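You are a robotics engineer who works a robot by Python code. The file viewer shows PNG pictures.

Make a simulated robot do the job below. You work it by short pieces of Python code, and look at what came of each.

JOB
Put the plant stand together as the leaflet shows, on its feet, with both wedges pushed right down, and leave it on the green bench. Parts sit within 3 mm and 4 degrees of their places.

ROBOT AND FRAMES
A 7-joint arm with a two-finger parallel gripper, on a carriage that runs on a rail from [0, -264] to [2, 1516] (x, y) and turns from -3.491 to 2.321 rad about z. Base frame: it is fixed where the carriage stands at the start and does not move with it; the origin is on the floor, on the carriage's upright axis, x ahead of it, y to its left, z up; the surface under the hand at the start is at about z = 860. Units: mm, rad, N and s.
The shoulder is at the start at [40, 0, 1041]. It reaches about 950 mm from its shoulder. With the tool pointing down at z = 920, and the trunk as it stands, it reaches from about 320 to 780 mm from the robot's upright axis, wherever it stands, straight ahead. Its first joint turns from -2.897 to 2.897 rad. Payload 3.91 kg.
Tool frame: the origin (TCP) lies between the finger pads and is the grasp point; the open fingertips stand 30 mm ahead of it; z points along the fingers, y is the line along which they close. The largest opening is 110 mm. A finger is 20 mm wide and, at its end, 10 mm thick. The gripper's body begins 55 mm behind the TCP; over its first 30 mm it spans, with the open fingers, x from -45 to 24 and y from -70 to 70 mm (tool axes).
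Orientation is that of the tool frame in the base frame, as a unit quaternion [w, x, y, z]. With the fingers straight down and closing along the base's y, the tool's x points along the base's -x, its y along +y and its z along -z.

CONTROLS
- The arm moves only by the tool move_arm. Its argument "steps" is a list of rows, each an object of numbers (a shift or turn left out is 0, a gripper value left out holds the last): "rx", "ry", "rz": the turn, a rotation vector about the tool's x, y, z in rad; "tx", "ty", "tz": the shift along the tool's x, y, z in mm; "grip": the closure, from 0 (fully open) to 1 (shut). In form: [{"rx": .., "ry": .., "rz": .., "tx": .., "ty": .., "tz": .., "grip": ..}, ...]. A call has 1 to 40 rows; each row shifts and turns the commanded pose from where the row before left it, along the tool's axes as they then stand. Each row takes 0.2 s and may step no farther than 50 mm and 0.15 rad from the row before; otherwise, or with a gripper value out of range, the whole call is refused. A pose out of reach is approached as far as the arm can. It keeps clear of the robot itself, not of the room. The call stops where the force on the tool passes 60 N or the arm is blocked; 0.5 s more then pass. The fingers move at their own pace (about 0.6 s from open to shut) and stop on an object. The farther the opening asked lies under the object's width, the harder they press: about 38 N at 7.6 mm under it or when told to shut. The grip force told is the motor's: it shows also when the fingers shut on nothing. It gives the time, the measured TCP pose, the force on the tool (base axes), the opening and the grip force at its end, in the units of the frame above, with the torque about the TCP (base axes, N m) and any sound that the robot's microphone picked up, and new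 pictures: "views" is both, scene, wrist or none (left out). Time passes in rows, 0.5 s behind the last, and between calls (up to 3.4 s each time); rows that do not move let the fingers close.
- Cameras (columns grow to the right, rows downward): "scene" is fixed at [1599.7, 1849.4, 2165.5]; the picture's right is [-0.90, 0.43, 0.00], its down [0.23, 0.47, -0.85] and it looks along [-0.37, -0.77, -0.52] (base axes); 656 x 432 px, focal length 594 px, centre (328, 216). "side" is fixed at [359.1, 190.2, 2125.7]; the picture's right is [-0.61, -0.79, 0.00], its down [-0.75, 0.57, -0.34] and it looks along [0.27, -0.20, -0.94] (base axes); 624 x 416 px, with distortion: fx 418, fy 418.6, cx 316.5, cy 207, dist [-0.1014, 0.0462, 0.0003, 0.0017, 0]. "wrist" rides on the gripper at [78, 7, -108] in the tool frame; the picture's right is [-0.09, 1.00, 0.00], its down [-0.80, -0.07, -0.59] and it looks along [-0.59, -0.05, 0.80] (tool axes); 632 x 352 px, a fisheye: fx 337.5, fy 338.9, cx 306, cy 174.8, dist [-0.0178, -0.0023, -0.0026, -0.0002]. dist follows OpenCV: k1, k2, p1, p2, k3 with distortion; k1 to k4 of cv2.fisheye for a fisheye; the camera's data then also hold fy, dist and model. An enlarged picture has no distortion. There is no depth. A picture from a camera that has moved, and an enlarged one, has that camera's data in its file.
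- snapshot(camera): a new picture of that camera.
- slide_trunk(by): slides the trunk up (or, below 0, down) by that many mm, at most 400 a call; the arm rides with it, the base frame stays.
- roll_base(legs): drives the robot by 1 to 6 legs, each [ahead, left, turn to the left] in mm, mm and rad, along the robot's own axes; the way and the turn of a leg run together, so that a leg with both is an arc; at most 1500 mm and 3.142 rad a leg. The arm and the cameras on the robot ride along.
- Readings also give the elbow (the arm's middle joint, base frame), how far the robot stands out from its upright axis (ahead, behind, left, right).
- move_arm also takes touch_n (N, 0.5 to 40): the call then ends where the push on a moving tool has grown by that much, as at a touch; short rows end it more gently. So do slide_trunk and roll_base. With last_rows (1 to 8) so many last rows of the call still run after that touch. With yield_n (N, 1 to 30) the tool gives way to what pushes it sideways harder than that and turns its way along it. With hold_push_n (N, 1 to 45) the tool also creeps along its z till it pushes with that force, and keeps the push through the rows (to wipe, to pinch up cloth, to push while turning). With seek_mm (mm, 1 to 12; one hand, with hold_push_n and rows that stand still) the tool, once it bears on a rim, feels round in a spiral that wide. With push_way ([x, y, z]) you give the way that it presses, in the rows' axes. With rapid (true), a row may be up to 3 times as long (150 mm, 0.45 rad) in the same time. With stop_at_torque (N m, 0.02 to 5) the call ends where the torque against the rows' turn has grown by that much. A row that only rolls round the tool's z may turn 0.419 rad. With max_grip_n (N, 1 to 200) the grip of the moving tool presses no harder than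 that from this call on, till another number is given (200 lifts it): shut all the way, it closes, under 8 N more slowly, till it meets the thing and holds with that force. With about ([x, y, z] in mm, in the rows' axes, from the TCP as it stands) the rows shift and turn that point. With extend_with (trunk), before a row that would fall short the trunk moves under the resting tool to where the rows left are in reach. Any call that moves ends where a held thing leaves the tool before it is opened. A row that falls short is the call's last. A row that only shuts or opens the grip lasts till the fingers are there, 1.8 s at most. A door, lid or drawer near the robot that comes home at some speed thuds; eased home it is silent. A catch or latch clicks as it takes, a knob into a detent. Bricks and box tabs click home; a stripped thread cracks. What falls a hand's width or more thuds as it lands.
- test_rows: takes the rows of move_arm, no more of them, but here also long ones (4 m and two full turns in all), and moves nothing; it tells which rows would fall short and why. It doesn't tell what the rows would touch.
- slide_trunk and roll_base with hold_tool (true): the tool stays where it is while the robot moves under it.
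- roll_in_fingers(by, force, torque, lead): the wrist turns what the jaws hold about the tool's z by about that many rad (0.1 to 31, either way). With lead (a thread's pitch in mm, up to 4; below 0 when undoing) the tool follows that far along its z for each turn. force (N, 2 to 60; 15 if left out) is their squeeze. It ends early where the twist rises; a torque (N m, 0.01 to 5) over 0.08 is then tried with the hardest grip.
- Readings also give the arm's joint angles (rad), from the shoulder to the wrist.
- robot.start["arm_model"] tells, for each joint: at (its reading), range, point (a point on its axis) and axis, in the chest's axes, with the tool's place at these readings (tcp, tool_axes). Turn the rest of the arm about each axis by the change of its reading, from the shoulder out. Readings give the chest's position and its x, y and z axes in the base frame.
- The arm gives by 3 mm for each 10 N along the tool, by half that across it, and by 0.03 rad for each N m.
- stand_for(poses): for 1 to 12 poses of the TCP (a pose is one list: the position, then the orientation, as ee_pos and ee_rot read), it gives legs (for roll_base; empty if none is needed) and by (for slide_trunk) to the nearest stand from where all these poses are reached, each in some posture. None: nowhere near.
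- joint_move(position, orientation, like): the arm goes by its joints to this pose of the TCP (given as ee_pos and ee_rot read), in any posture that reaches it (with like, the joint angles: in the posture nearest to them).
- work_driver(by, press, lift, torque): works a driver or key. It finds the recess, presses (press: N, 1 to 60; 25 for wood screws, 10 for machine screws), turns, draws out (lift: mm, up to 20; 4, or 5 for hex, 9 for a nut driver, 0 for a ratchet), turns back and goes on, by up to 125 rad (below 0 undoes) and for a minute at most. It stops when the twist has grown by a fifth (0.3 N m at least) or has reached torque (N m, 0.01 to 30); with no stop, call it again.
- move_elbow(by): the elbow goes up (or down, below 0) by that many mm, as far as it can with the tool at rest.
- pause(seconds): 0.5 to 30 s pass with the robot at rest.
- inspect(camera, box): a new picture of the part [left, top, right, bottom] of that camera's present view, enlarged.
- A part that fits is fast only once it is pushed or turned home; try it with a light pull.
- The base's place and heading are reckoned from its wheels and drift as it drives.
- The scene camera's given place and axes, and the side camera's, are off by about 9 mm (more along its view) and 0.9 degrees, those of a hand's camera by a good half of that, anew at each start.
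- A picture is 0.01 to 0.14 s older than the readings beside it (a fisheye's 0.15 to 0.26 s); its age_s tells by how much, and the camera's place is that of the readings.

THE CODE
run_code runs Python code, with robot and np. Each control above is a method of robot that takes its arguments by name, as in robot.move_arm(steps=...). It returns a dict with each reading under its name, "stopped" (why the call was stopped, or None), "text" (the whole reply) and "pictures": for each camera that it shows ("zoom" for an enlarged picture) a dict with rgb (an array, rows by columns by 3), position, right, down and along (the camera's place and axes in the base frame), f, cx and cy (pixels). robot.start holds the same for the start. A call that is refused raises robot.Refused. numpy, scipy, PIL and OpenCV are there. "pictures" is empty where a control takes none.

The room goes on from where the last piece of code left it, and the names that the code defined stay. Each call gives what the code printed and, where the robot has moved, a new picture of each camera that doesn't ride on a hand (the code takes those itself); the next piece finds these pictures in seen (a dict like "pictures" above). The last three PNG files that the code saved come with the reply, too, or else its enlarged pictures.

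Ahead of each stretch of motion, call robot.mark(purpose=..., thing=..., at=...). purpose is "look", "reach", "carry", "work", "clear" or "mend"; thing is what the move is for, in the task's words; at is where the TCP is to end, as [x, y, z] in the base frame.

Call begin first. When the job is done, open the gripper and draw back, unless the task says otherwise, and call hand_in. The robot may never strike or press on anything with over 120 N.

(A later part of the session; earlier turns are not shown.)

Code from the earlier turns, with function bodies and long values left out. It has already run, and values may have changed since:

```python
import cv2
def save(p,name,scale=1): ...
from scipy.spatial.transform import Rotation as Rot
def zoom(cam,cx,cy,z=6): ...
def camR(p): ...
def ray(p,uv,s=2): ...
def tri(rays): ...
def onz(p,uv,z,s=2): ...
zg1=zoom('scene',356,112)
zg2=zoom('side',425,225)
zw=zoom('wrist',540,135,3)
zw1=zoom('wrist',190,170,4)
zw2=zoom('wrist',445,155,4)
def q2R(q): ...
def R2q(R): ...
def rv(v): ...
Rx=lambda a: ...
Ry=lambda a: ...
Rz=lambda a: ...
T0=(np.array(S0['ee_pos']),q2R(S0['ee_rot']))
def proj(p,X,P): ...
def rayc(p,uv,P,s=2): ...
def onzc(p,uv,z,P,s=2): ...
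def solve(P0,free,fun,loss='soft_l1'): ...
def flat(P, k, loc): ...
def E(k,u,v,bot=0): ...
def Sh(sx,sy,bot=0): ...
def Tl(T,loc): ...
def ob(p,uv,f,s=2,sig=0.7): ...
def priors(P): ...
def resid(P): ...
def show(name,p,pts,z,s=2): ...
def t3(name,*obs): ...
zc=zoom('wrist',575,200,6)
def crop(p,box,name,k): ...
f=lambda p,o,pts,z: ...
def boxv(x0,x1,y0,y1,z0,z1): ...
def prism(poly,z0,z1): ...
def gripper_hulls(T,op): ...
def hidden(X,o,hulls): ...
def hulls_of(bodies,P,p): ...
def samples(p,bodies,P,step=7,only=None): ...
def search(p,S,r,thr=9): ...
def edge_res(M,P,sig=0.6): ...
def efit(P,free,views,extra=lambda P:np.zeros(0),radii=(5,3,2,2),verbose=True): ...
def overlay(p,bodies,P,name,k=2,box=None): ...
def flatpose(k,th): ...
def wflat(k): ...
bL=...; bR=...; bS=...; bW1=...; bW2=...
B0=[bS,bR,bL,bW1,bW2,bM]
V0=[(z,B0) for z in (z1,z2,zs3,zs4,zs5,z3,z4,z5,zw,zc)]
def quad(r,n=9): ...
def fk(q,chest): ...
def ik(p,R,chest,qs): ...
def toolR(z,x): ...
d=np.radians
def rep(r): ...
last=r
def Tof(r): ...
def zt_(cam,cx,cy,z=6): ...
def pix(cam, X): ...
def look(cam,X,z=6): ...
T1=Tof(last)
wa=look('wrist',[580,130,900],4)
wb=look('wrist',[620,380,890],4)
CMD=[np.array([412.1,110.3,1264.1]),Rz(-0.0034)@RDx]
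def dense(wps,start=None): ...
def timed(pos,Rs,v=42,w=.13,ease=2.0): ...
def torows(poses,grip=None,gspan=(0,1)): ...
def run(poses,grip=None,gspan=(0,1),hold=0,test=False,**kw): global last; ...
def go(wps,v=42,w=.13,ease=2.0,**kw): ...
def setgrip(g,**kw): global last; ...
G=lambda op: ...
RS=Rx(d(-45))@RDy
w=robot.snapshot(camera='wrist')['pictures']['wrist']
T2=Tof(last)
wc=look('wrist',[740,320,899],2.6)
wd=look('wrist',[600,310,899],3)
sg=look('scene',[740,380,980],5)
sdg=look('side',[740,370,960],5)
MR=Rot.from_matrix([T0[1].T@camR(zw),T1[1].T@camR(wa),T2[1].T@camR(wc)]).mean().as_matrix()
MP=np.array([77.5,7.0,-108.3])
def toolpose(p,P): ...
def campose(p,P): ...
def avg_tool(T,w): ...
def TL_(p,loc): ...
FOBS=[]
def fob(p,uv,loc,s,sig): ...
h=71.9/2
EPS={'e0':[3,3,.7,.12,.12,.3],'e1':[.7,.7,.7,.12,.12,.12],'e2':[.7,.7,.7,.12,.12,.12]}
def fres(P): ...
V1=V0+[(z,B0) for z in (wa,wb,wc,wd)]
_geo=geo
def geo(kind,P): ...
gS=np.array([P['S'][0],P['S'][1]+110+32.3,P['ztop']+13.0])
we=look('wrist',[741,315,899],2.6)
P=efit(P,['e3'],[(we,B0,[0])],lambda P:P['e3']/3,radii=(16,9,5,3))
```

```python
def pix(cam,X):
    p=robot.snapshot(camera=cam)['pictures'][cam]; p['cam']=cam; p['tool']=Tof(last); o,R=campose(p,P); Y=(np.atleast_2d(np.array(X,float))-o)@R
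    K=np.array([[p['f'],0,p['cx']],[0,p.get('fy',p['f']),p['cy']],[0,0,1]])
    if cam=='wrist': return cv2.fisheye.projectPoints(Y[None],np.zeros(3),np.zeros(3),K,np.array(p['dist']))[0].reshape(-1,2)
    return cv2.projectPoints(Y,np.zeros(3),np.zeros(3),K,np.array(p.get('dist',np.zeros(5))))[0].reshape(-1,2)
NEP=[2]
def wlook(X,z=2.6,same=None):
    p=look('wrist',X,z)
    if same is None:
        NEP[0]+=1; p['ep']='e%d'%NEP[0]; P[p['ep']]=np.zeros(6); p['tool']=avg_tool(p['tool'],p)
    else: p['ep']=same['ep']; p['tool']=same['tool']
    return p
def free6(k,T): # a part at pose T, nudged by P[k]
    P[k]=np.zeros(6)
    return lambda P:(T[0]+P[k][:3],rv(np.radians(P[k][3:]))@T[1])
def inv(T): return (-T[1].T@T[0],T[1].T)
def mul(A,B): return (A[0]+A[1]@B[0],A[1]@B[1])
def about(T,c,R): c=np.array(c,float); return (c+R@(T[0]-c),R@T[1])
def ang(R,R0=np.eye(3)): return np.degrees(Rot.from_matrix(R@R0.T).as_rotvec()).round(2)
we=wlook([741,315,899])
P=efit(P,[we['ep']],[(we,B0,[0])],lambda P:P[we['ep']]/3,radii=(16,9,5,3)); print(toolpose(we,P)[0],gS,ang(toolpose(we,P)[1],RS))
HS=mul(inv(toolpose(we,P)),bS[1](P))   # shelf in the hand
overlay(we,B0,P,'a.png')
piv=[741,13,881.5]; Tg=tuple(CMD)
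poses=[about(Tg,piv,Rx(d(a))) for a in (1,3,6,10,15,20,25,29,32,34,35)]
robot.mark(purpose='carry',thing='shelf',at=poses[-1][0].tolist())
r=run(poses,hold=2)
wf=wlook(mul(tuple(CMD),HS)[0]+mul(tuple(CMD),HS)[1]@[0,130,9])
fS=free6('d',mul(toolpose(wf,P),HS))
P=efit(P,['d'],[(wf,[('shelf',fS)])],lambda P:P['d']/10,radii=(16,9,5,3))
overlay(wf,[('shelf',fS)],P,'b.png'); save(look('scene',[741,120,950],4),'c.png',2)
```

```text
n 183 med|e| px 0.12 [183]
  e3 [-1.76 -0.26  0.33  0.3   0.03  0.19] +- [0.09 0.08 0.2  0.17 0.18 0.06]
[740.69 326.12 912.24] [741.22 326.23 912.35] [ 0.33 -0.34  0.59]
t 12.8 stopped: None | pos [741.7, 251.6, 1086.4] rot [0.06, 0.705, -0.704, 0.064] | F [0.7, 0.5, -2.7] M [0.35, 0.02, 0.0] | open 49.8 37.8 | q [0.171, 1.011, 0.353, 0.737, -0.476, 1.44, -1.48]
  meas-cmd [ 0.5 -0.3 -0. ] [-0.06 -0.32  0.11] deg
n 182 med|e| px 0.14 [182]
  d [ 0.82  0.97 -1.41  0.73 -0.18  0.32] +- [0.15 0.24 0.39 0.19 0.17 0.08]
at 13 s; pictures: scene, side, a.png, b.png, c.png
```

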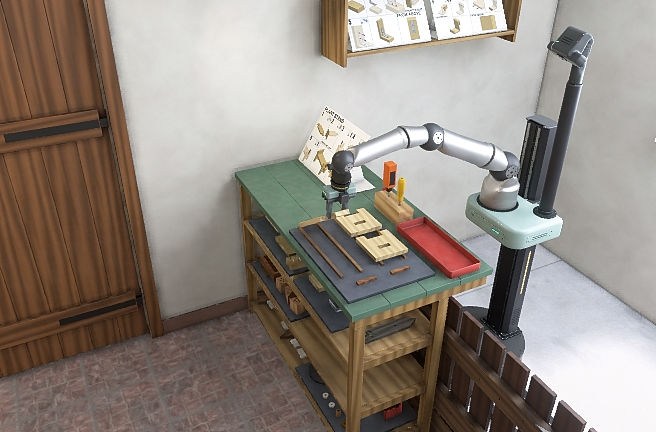

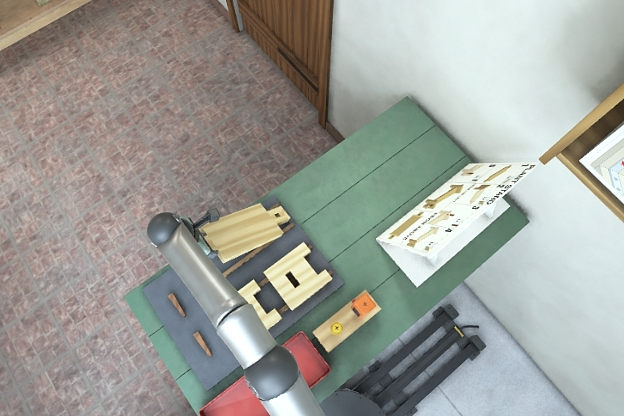

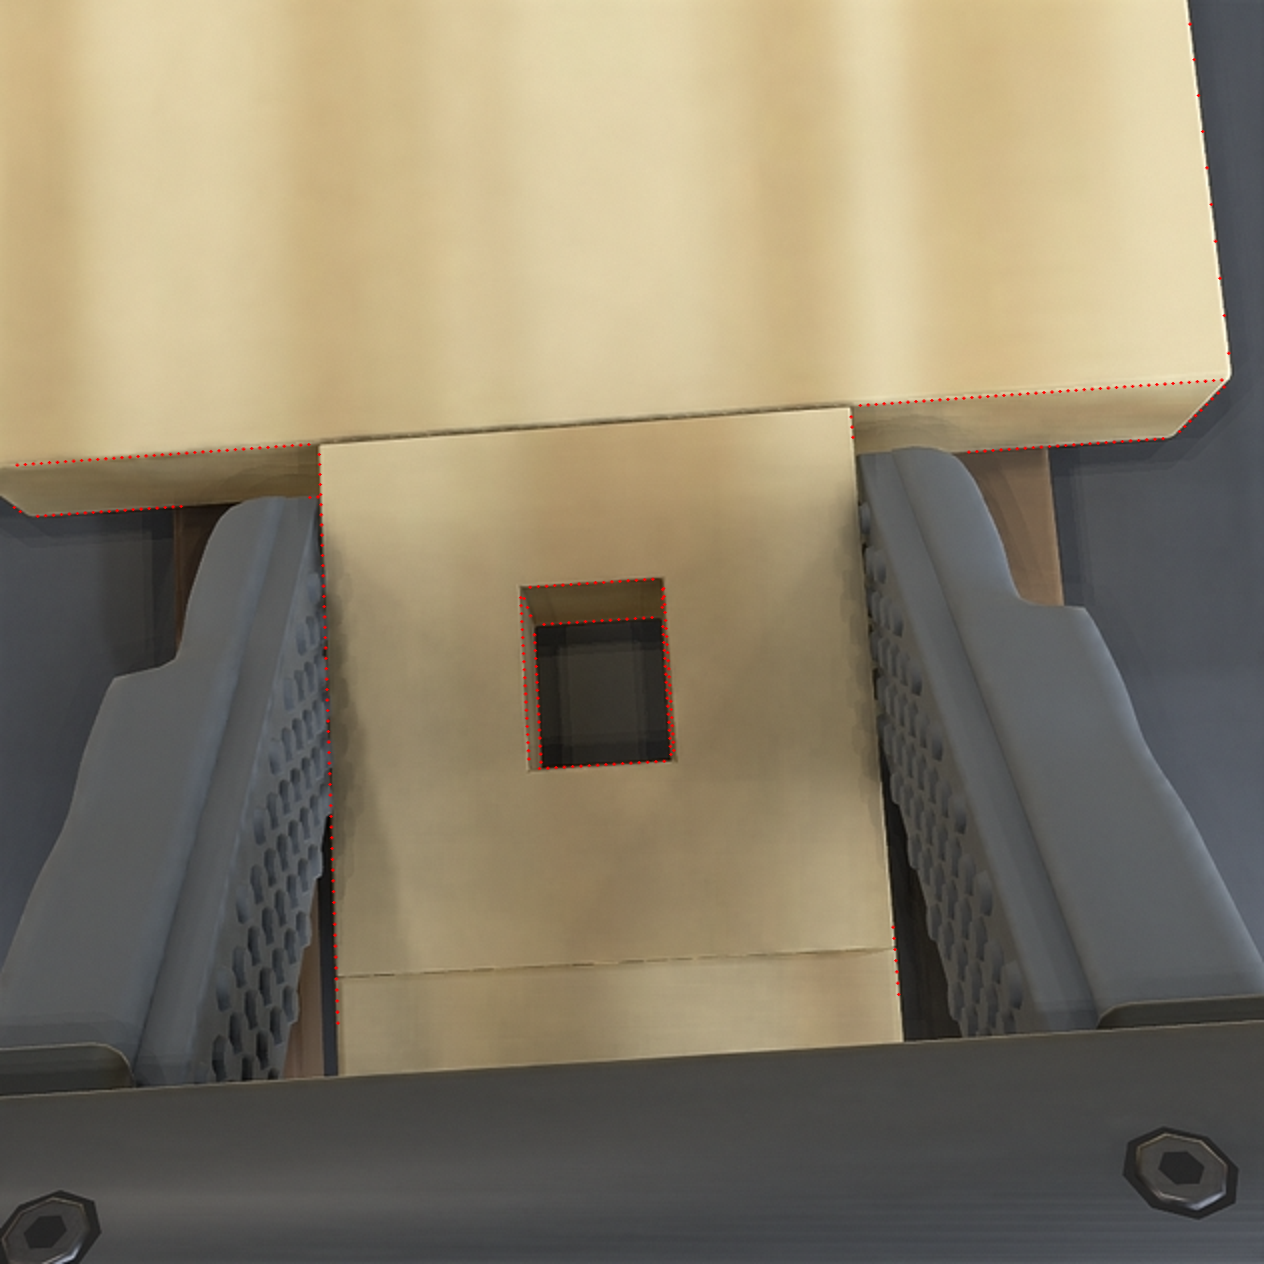

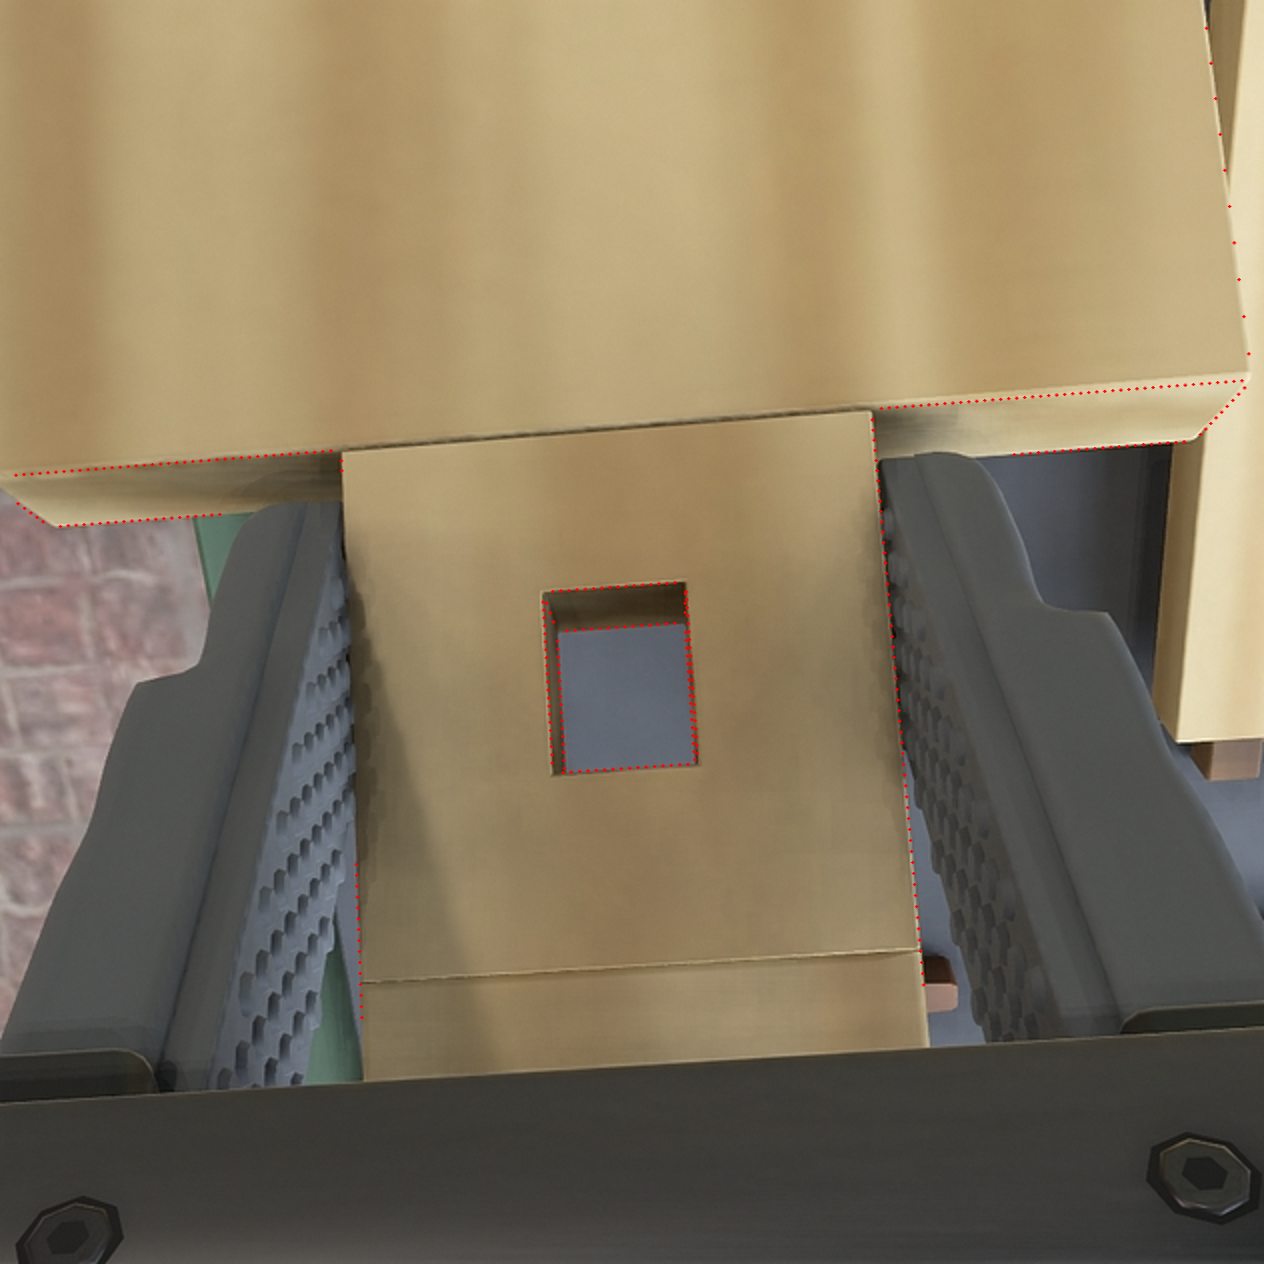

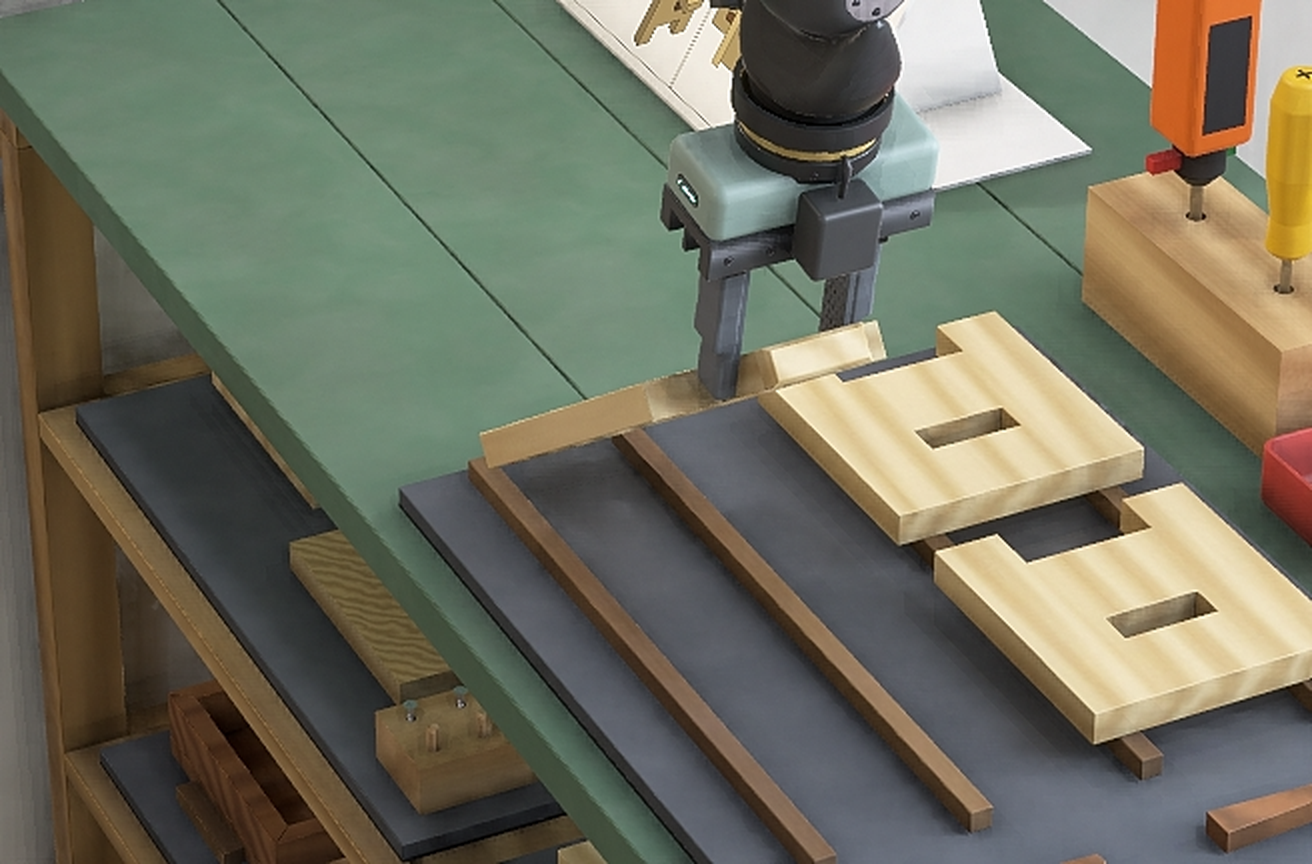

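```python
HS=mul(inv(toolpose(wf,P)),fS(P))
LT=P['SL']/2+P['TL']
def shelf_at(tip,R): return (np.array(tip,float)+R@[0,LT,0],R)
tool_for=lambda T,H: mul(T,inv(H))
Lx,Ly=P['L'][:2]
wps=[tool_for(shelf_at(t,Rx(d(a))),HS) for a,t in ((46,(700,75,918)),(65,(620,175,938)),(84,(570,278,932)),(90,(Lx,Ly,914)))]
print([w[0].round() for w in wps])
go(wps,test=True,w=.1,v=30)
robot.mark(purpose='carry',thing='shelf',at=wps[-1][0].tolist())
r=go(wps,w=.1,v=30,hold=2)
TS=mul(tuple(CMD),HS); fS=free6('d',TS); B1=[('shelf',fS),bR,bL,bW1,bW2]
a1=look('scene',[Lx,Ly,960]); a2=look('side',[Lx,Ly,930]); a3=look('scene',[Lx,Ly,1150]); a4=look('side',[Lx,Ly,1130])
overlay(a1,B1,P,'a.png'); overlay(a2,B1,P,'b.png'); overlay(a3,B1,P,'c.png')
```

```text
[array([ 700.,  278., 1159.]), array([ 620.,  289., 1232.]), array([ 570.,  290., 1247.]), array([ 561.,  277., 1229.])]
14 rows: every row is in reach
t 16.5 stopped: None | pos [562.2, 274.7, 1228.4] rot [0.271, -0.653, 0.656, 0.263] | F [-0.3, 0.0, -3.2] M [-0.03, 0.01, -0.01] | open 49.8 38.3 | q [0.904, 0.572, 0.836, 1.461, 0.36, 1.384, -1.784]
  meas-cmd [ 1.4 -2.2 -0.1] [-0.21 -0.27 -0.1 ] deg
at 17 s; pictures: scene, side, a.png, b.png, c.png
```

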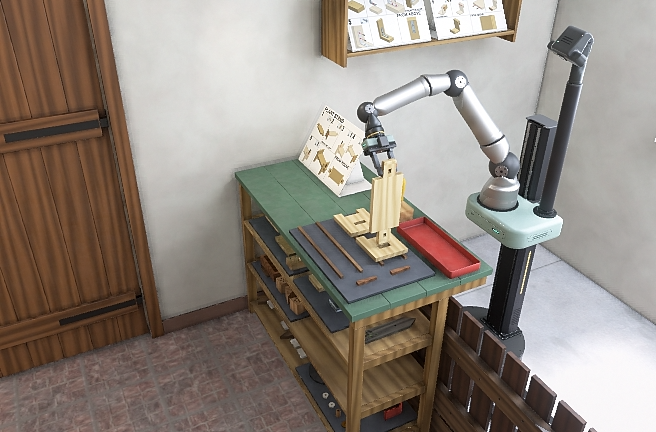

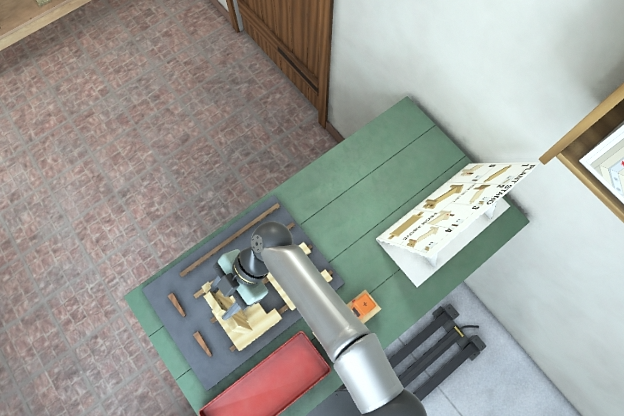

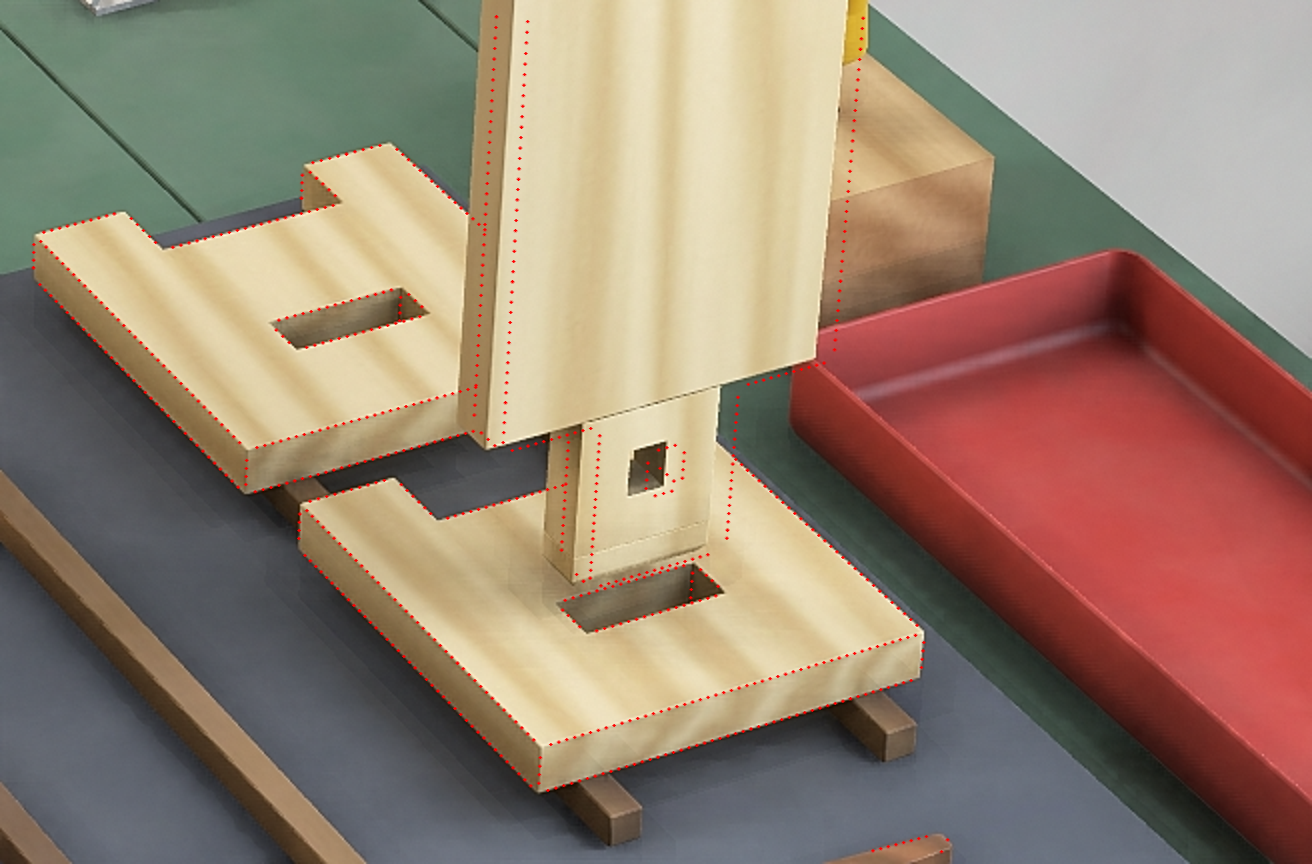

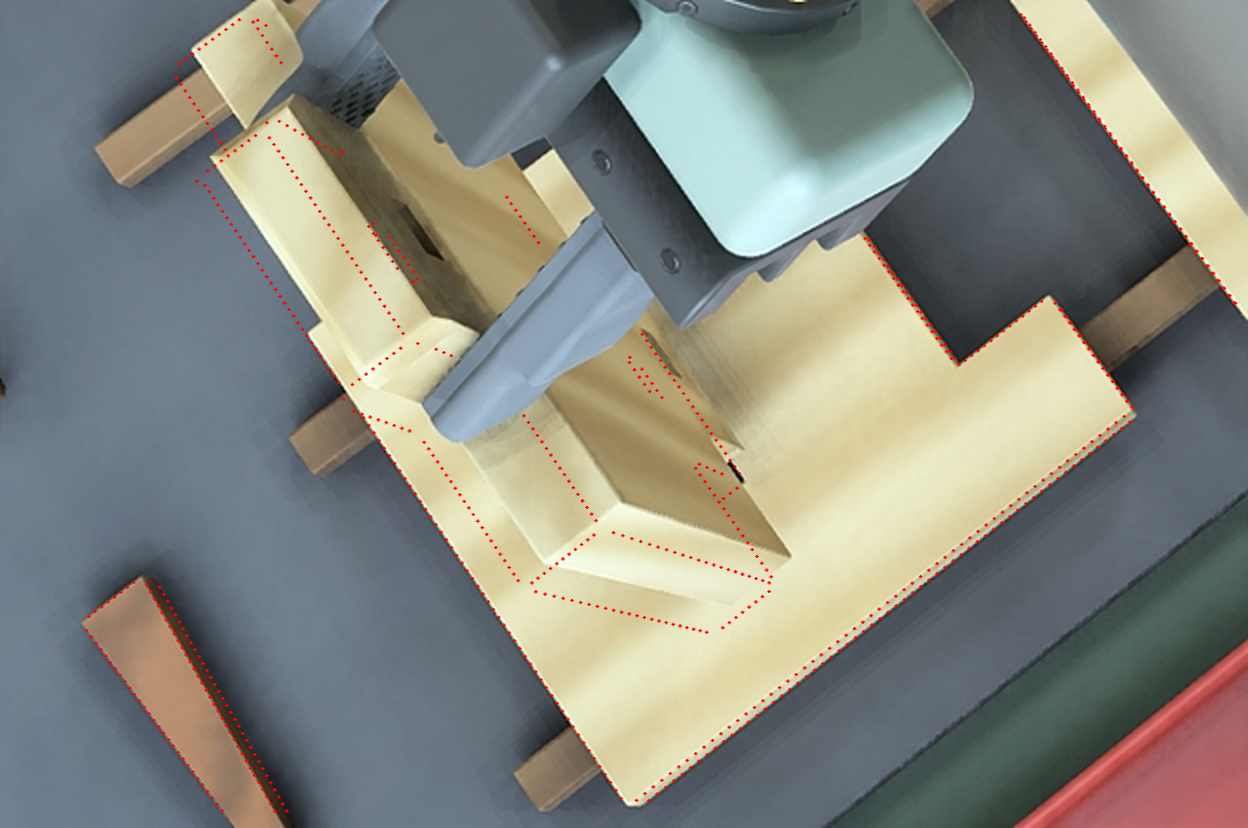

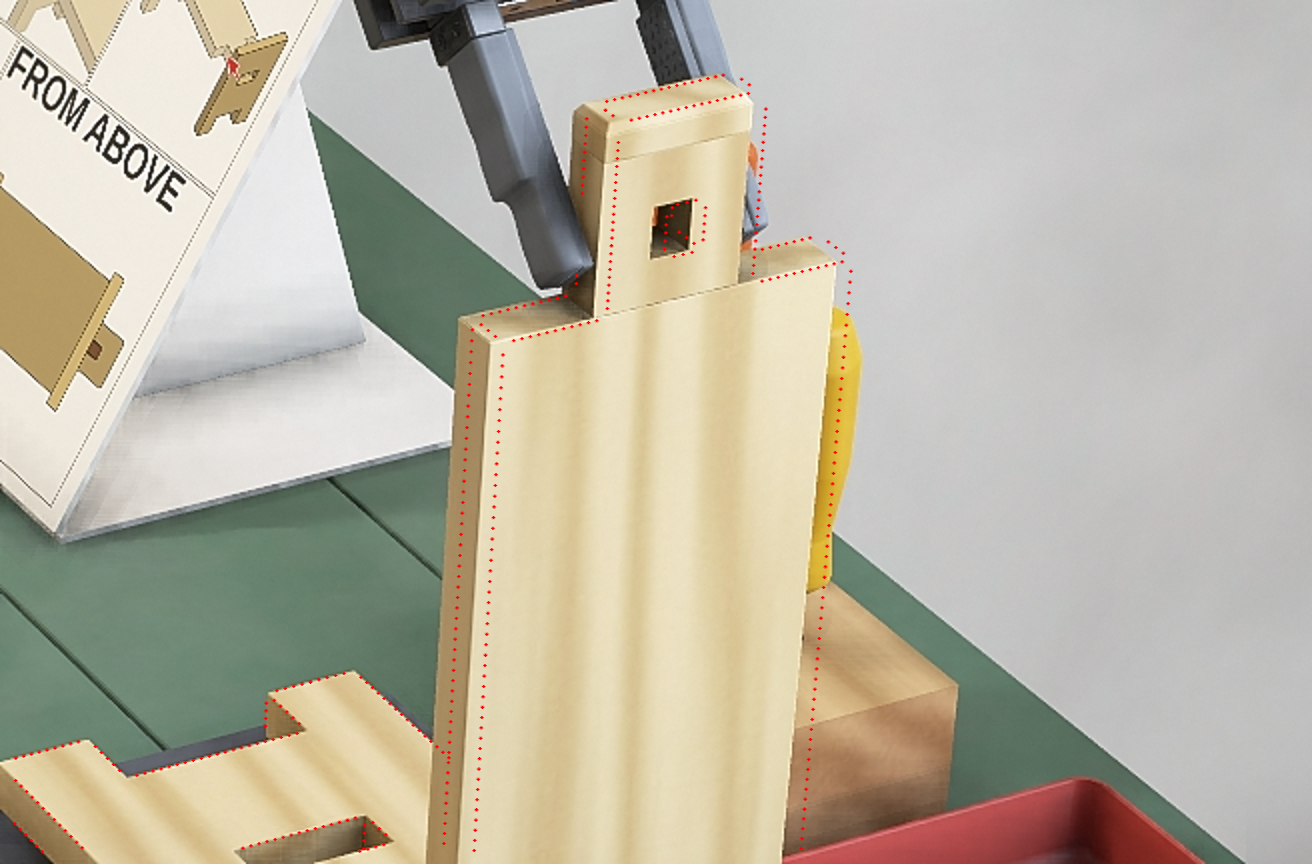

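```python
def pfit(P,k,f,obs):
    def fun(P):
        o,R=f(P); return np.r_[np.concatenate([proj(p,o+R@np.array(l,float),P)[0]-np.array(uv)/2 for p,uv,l in obs]),P[k]/30]
    P,SD,s=solve(P,[k],fun); print('points',P[k].round(2),np.abs(s.fun[:-6]).max().round(1)); return P
t=8.7
P=pfit(P,'d',fS,[(a1,(487,448),(60,-110,-t)),(a1,(816,358),(-60,-110,-t)),(a1,(457,420),(60,-110,t)),(a2,(545,565),(-60,110,-t)),(a2,(622,503),(-60,110,t)),(a2,(791,554),(-60,-110,t)),(a3,(491,342),(60,110,-t)),(a3,(834,262),(-60,110,-t)),(a3,(458,318),(60,110,t))])
P=efit(P,['d'],[(a,B1,[0]) for a in (a1,a2,a3,a4)],radii=(3,2,2))
TS=fS(P); tip=TS[0]+TS[1]@[0,-LT,0]; print('tip',tip,'target',Lx,Ly,'ang',ang(TS[1],Rx(np.pi/2)))
overlay(a1,B1,P,'a.png'); overlay(a2,B1,P,'b.png')
wg=wlook(TS[0]+TS[1]@[0,130,9]); P=efit(P,[wg['ep']],[(wg,B1,[0])],lambda P:P[wg['ep']]/3,radii=(16,9,5,3)); print(toolpose(wg,P)[0],CMD[0],ang(toolpose(wg,P)[1],CMD[1]),'wrist-reading',wg['tool'][0])
```

```text
points [ 2.48 -5.13 -1.4  -0.22 -0.34  0.55] 1.7
n 602 med|e| px 0.29 [142, 128, 198, 134]
  d [ 2.04 -5.66 -2.06 -0.17 -0.26  0.13] +- [0.04 0.04 0.07 0.01 0.02 0.04]
tip [564.07 292.16 911.94] target 561.2568220142798 298.327577940511 ang [-0.17 -0.26  0.13]
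n 190 med|e| px 0.12 [190]
  e5 [-0.22 -3.93 -1.23  0.15  0.06  0.08] +- [0.07 0.18 0.09 0.17 0.05 0.15]
[ 562.15  271.44 1226.55] [ 560.77  276.94 1228.53] [-0.08 -0.25 -0.03] wrist-reading [ 562.37  275.37 1227.78]
at 17 s; pictures: a.png, b.png
```

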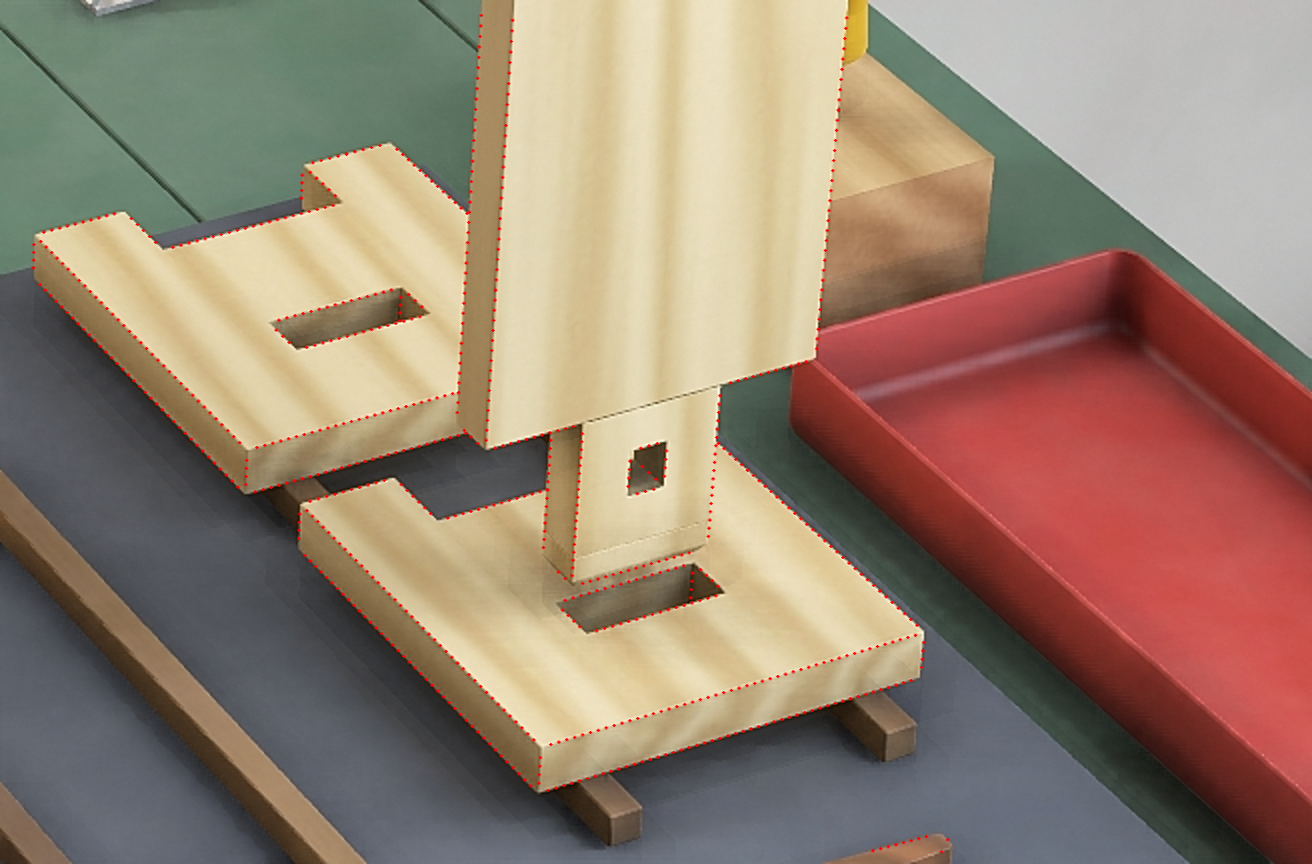

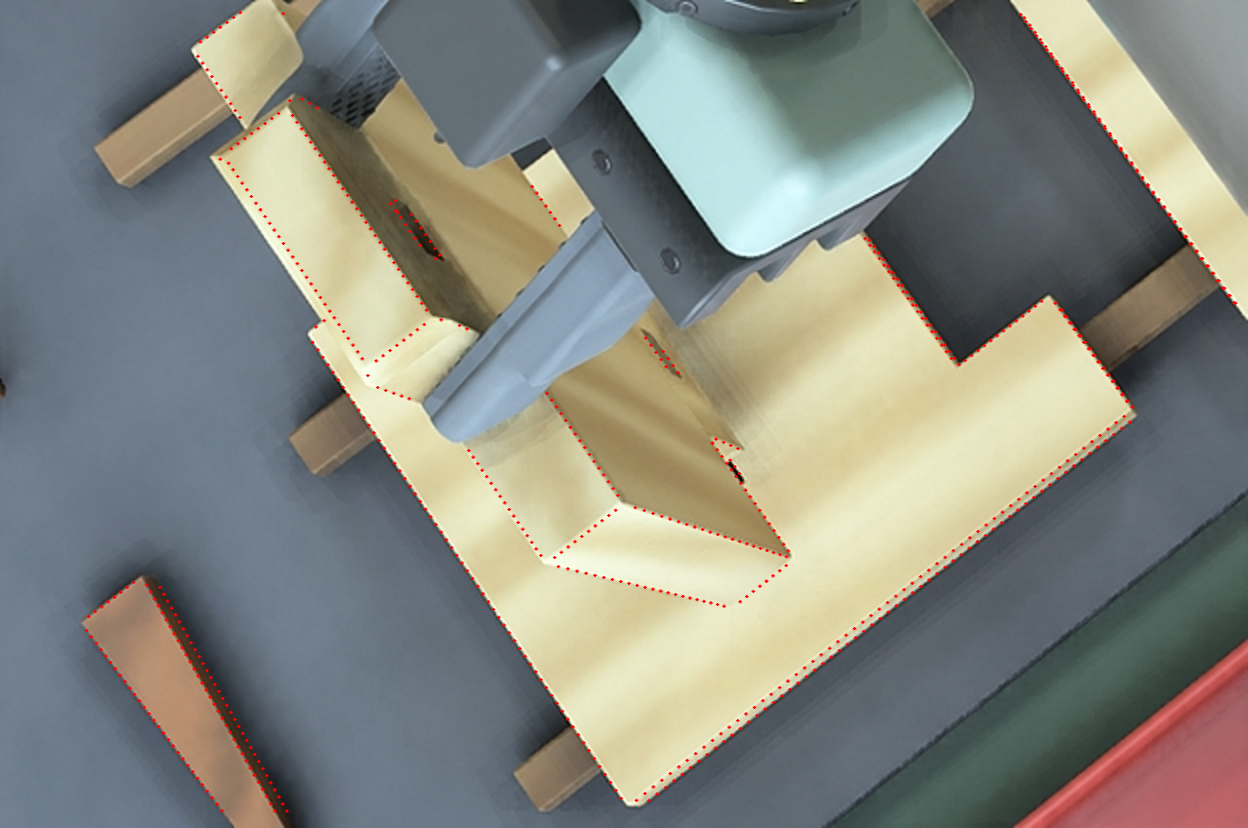

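```python
def corr(Tnow,Twant): return mul(mul(Twant,inv(Tnow)),tuple(CMD))
want=shelf_at([Lx,Ly,903.5],Rx(np.pi/2)); Tn=corr(TS,want)
robot.mark(purpose='carry',thing='shelf',at=Tn[0].tolist())
r=go([Tn],v=8,ease=1)
fS=free6('d',want); B1=[('shelf',fS),bR,bL,bW1,bW2]
a1=look('scene',[Lx,Ly,960]); a2=look('side',[Lx,Ly,960]); a3=look('scene',[Lx,Ly,1150])
P=efit(P,['d'],[(a,B1,[0]) for a in (a1,a2,a3)],radii=(4,3,2,2))
TS=fS(P); tip=TS[0]+TS[1]@[0,-LT,0]; print('tip',tip,'target',Lx,Ly,'ang',ang(TS[1],Rx(np.pi/2)))
overlay(a1,B1,P,'a.png',5,(230,170,400,340)); crop(a1,(230,170,400,340),'b.png',5); crop(a2,(290,150,440,300),'c.png',6)
```

```text
t 17.7 stopped: None | pos [559.1, 280.9, 1218.9] rot [0.269, -0.652, 0.658, 0.265] | F [0.0, -0.8, -4.3] M [-0.06, 0.03, 0.0] | open 49.8 37.7 | q [0.902, 0.572, 0.836, 1.491, 0.363, 1.36, -1.787]
  meas-cmd [-0.3 -1.3 -1.1] [-0.41 -0.13 -0.07] deg
n 464 med|e| px 0.25 [146, 131, 187]
  d [-1.32  0.37 -1.72 -0.08  0.2   0.22] +- [0.05 0.05 0.07 0.02 0.02 0.04]
tip [559.34 298.47 901.78] target 561.2568220142798 298.327577940511 ang [-0.08  0.2   0.22]
at 18 s; pictures: scene, side, a.png, b.png, c.png
```

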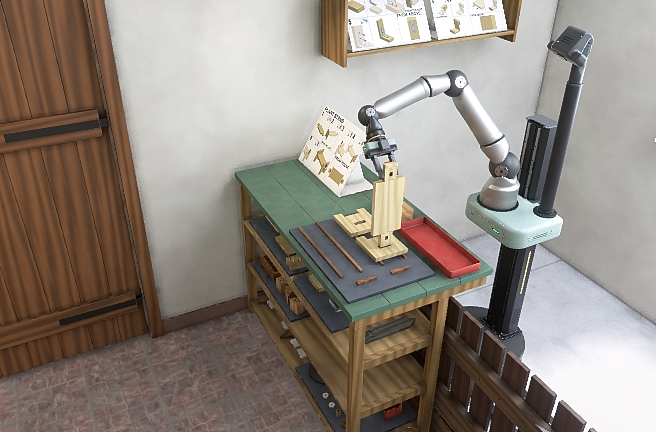

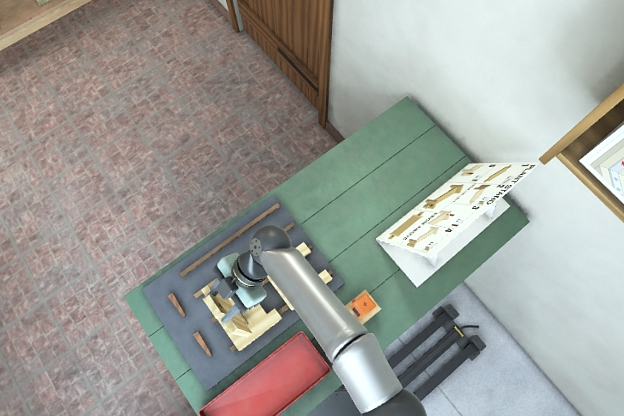

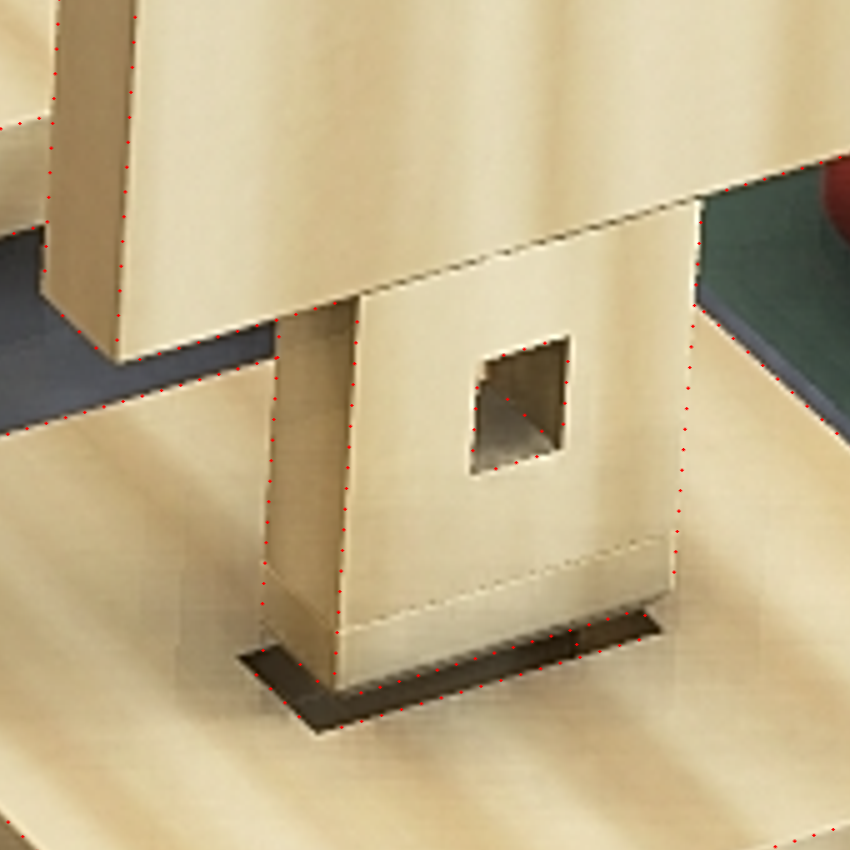

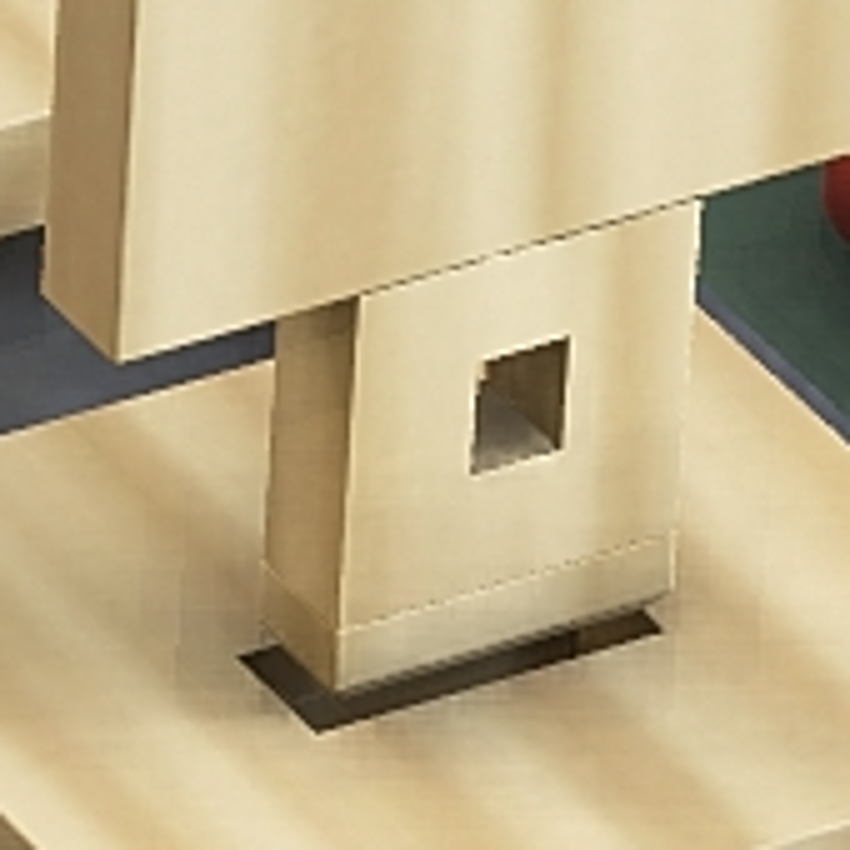

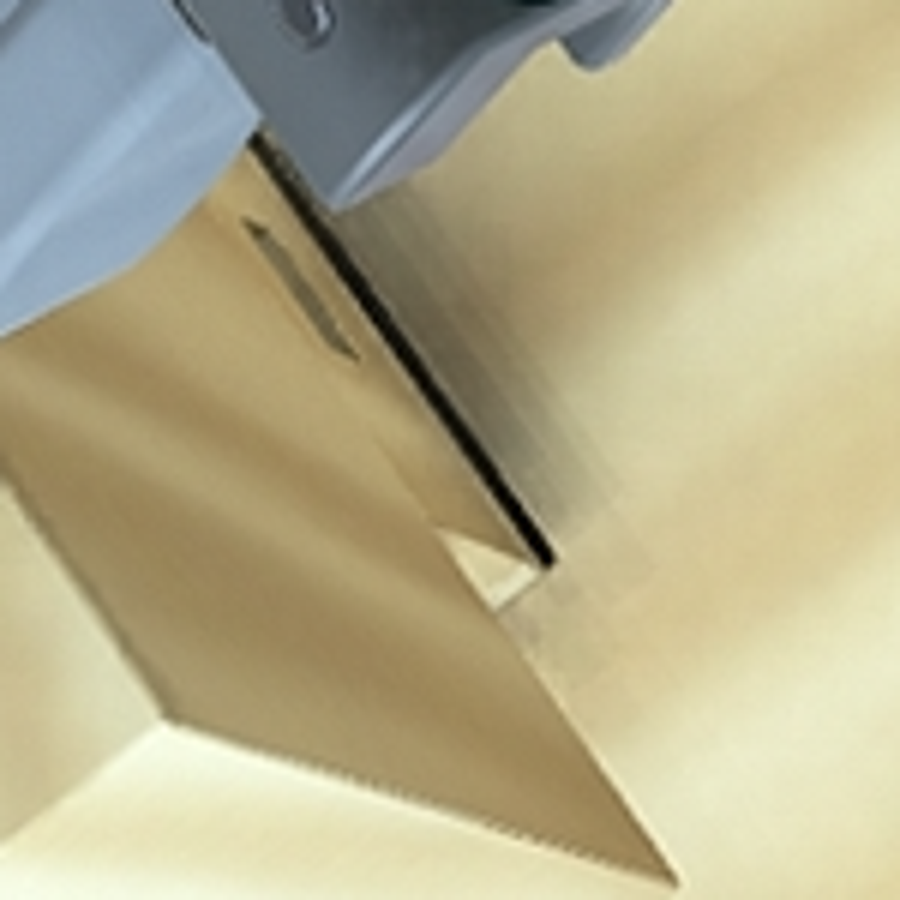

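```python
p0=CMD[0].copy(); R0_=CMD[1].copy()
poses=[(p0+[1.6,0,-z],R0_) for z in (0.5,2.5,4.5,7,11,16,21,26,29,31,33,35)]
robot.mark(purpose='carry',thing='shelf',at=(p0+[1.6,0,-32.5]).tolist())
r=run(poses,touch_n=6)
want=shelf_at([Lx,Ly,869.5],Rx(np.pi/2)); fS=free6('d',want); fL=free6('dL',bL[1](P)); B1=[('shelf',fS),('end',fL),bR]
a1=look('scene',[Lx,Ly,930]); a2=look('side',[Lx,Ly,960]); a3=look('scene',[Lx,Ly,1130])
P=efit(P,['d','dL'],[(a,B1,[0,1]) for a in (a1,a2,a3)],radii=(6,3,2,2))
TS=fS(P); tip=TS[0]+TS[1]@[0,-LT,0]; print('tip',tip,'ang',ang(TS[1],Rx(np.pi/2)))
overlay(a1,B1,P,'a.png')
```

```text
t 20.4 stopped: None | pos [560.8, 282.0, 1185.1] rot [0.27, -0.651, 0.657, 0.268] | F [-0.2, -0.3, -1.1] M [-0.07, -0.02, -0.05] | open 49.8 37.9 | q [0.897, 0.607, 0.824, 1.538, 0.353, 1.297, -1.822]
  meas-cmd [-0.2 -0.2  0.1] [-0.05  0.02 -0.01] deg
n 704 med|e| px 0.16 [265, 261, 178]
  d [ 0.06  0.61 -0.17 -0.15  0.22  0.05] +- [0.06 0.07 0.08 0.03 0.03 0.05]
  dL [ 0.04  0.01 -0.   -0.04  0.02 -0.  ] +- [0.04 0.04 0.06 0.06 0.07 0.03]
tip [560.65 298.49 869.33] ang [-0.15  0.22  0.05]
at 20 s; pictures: scene, side, a.png
```

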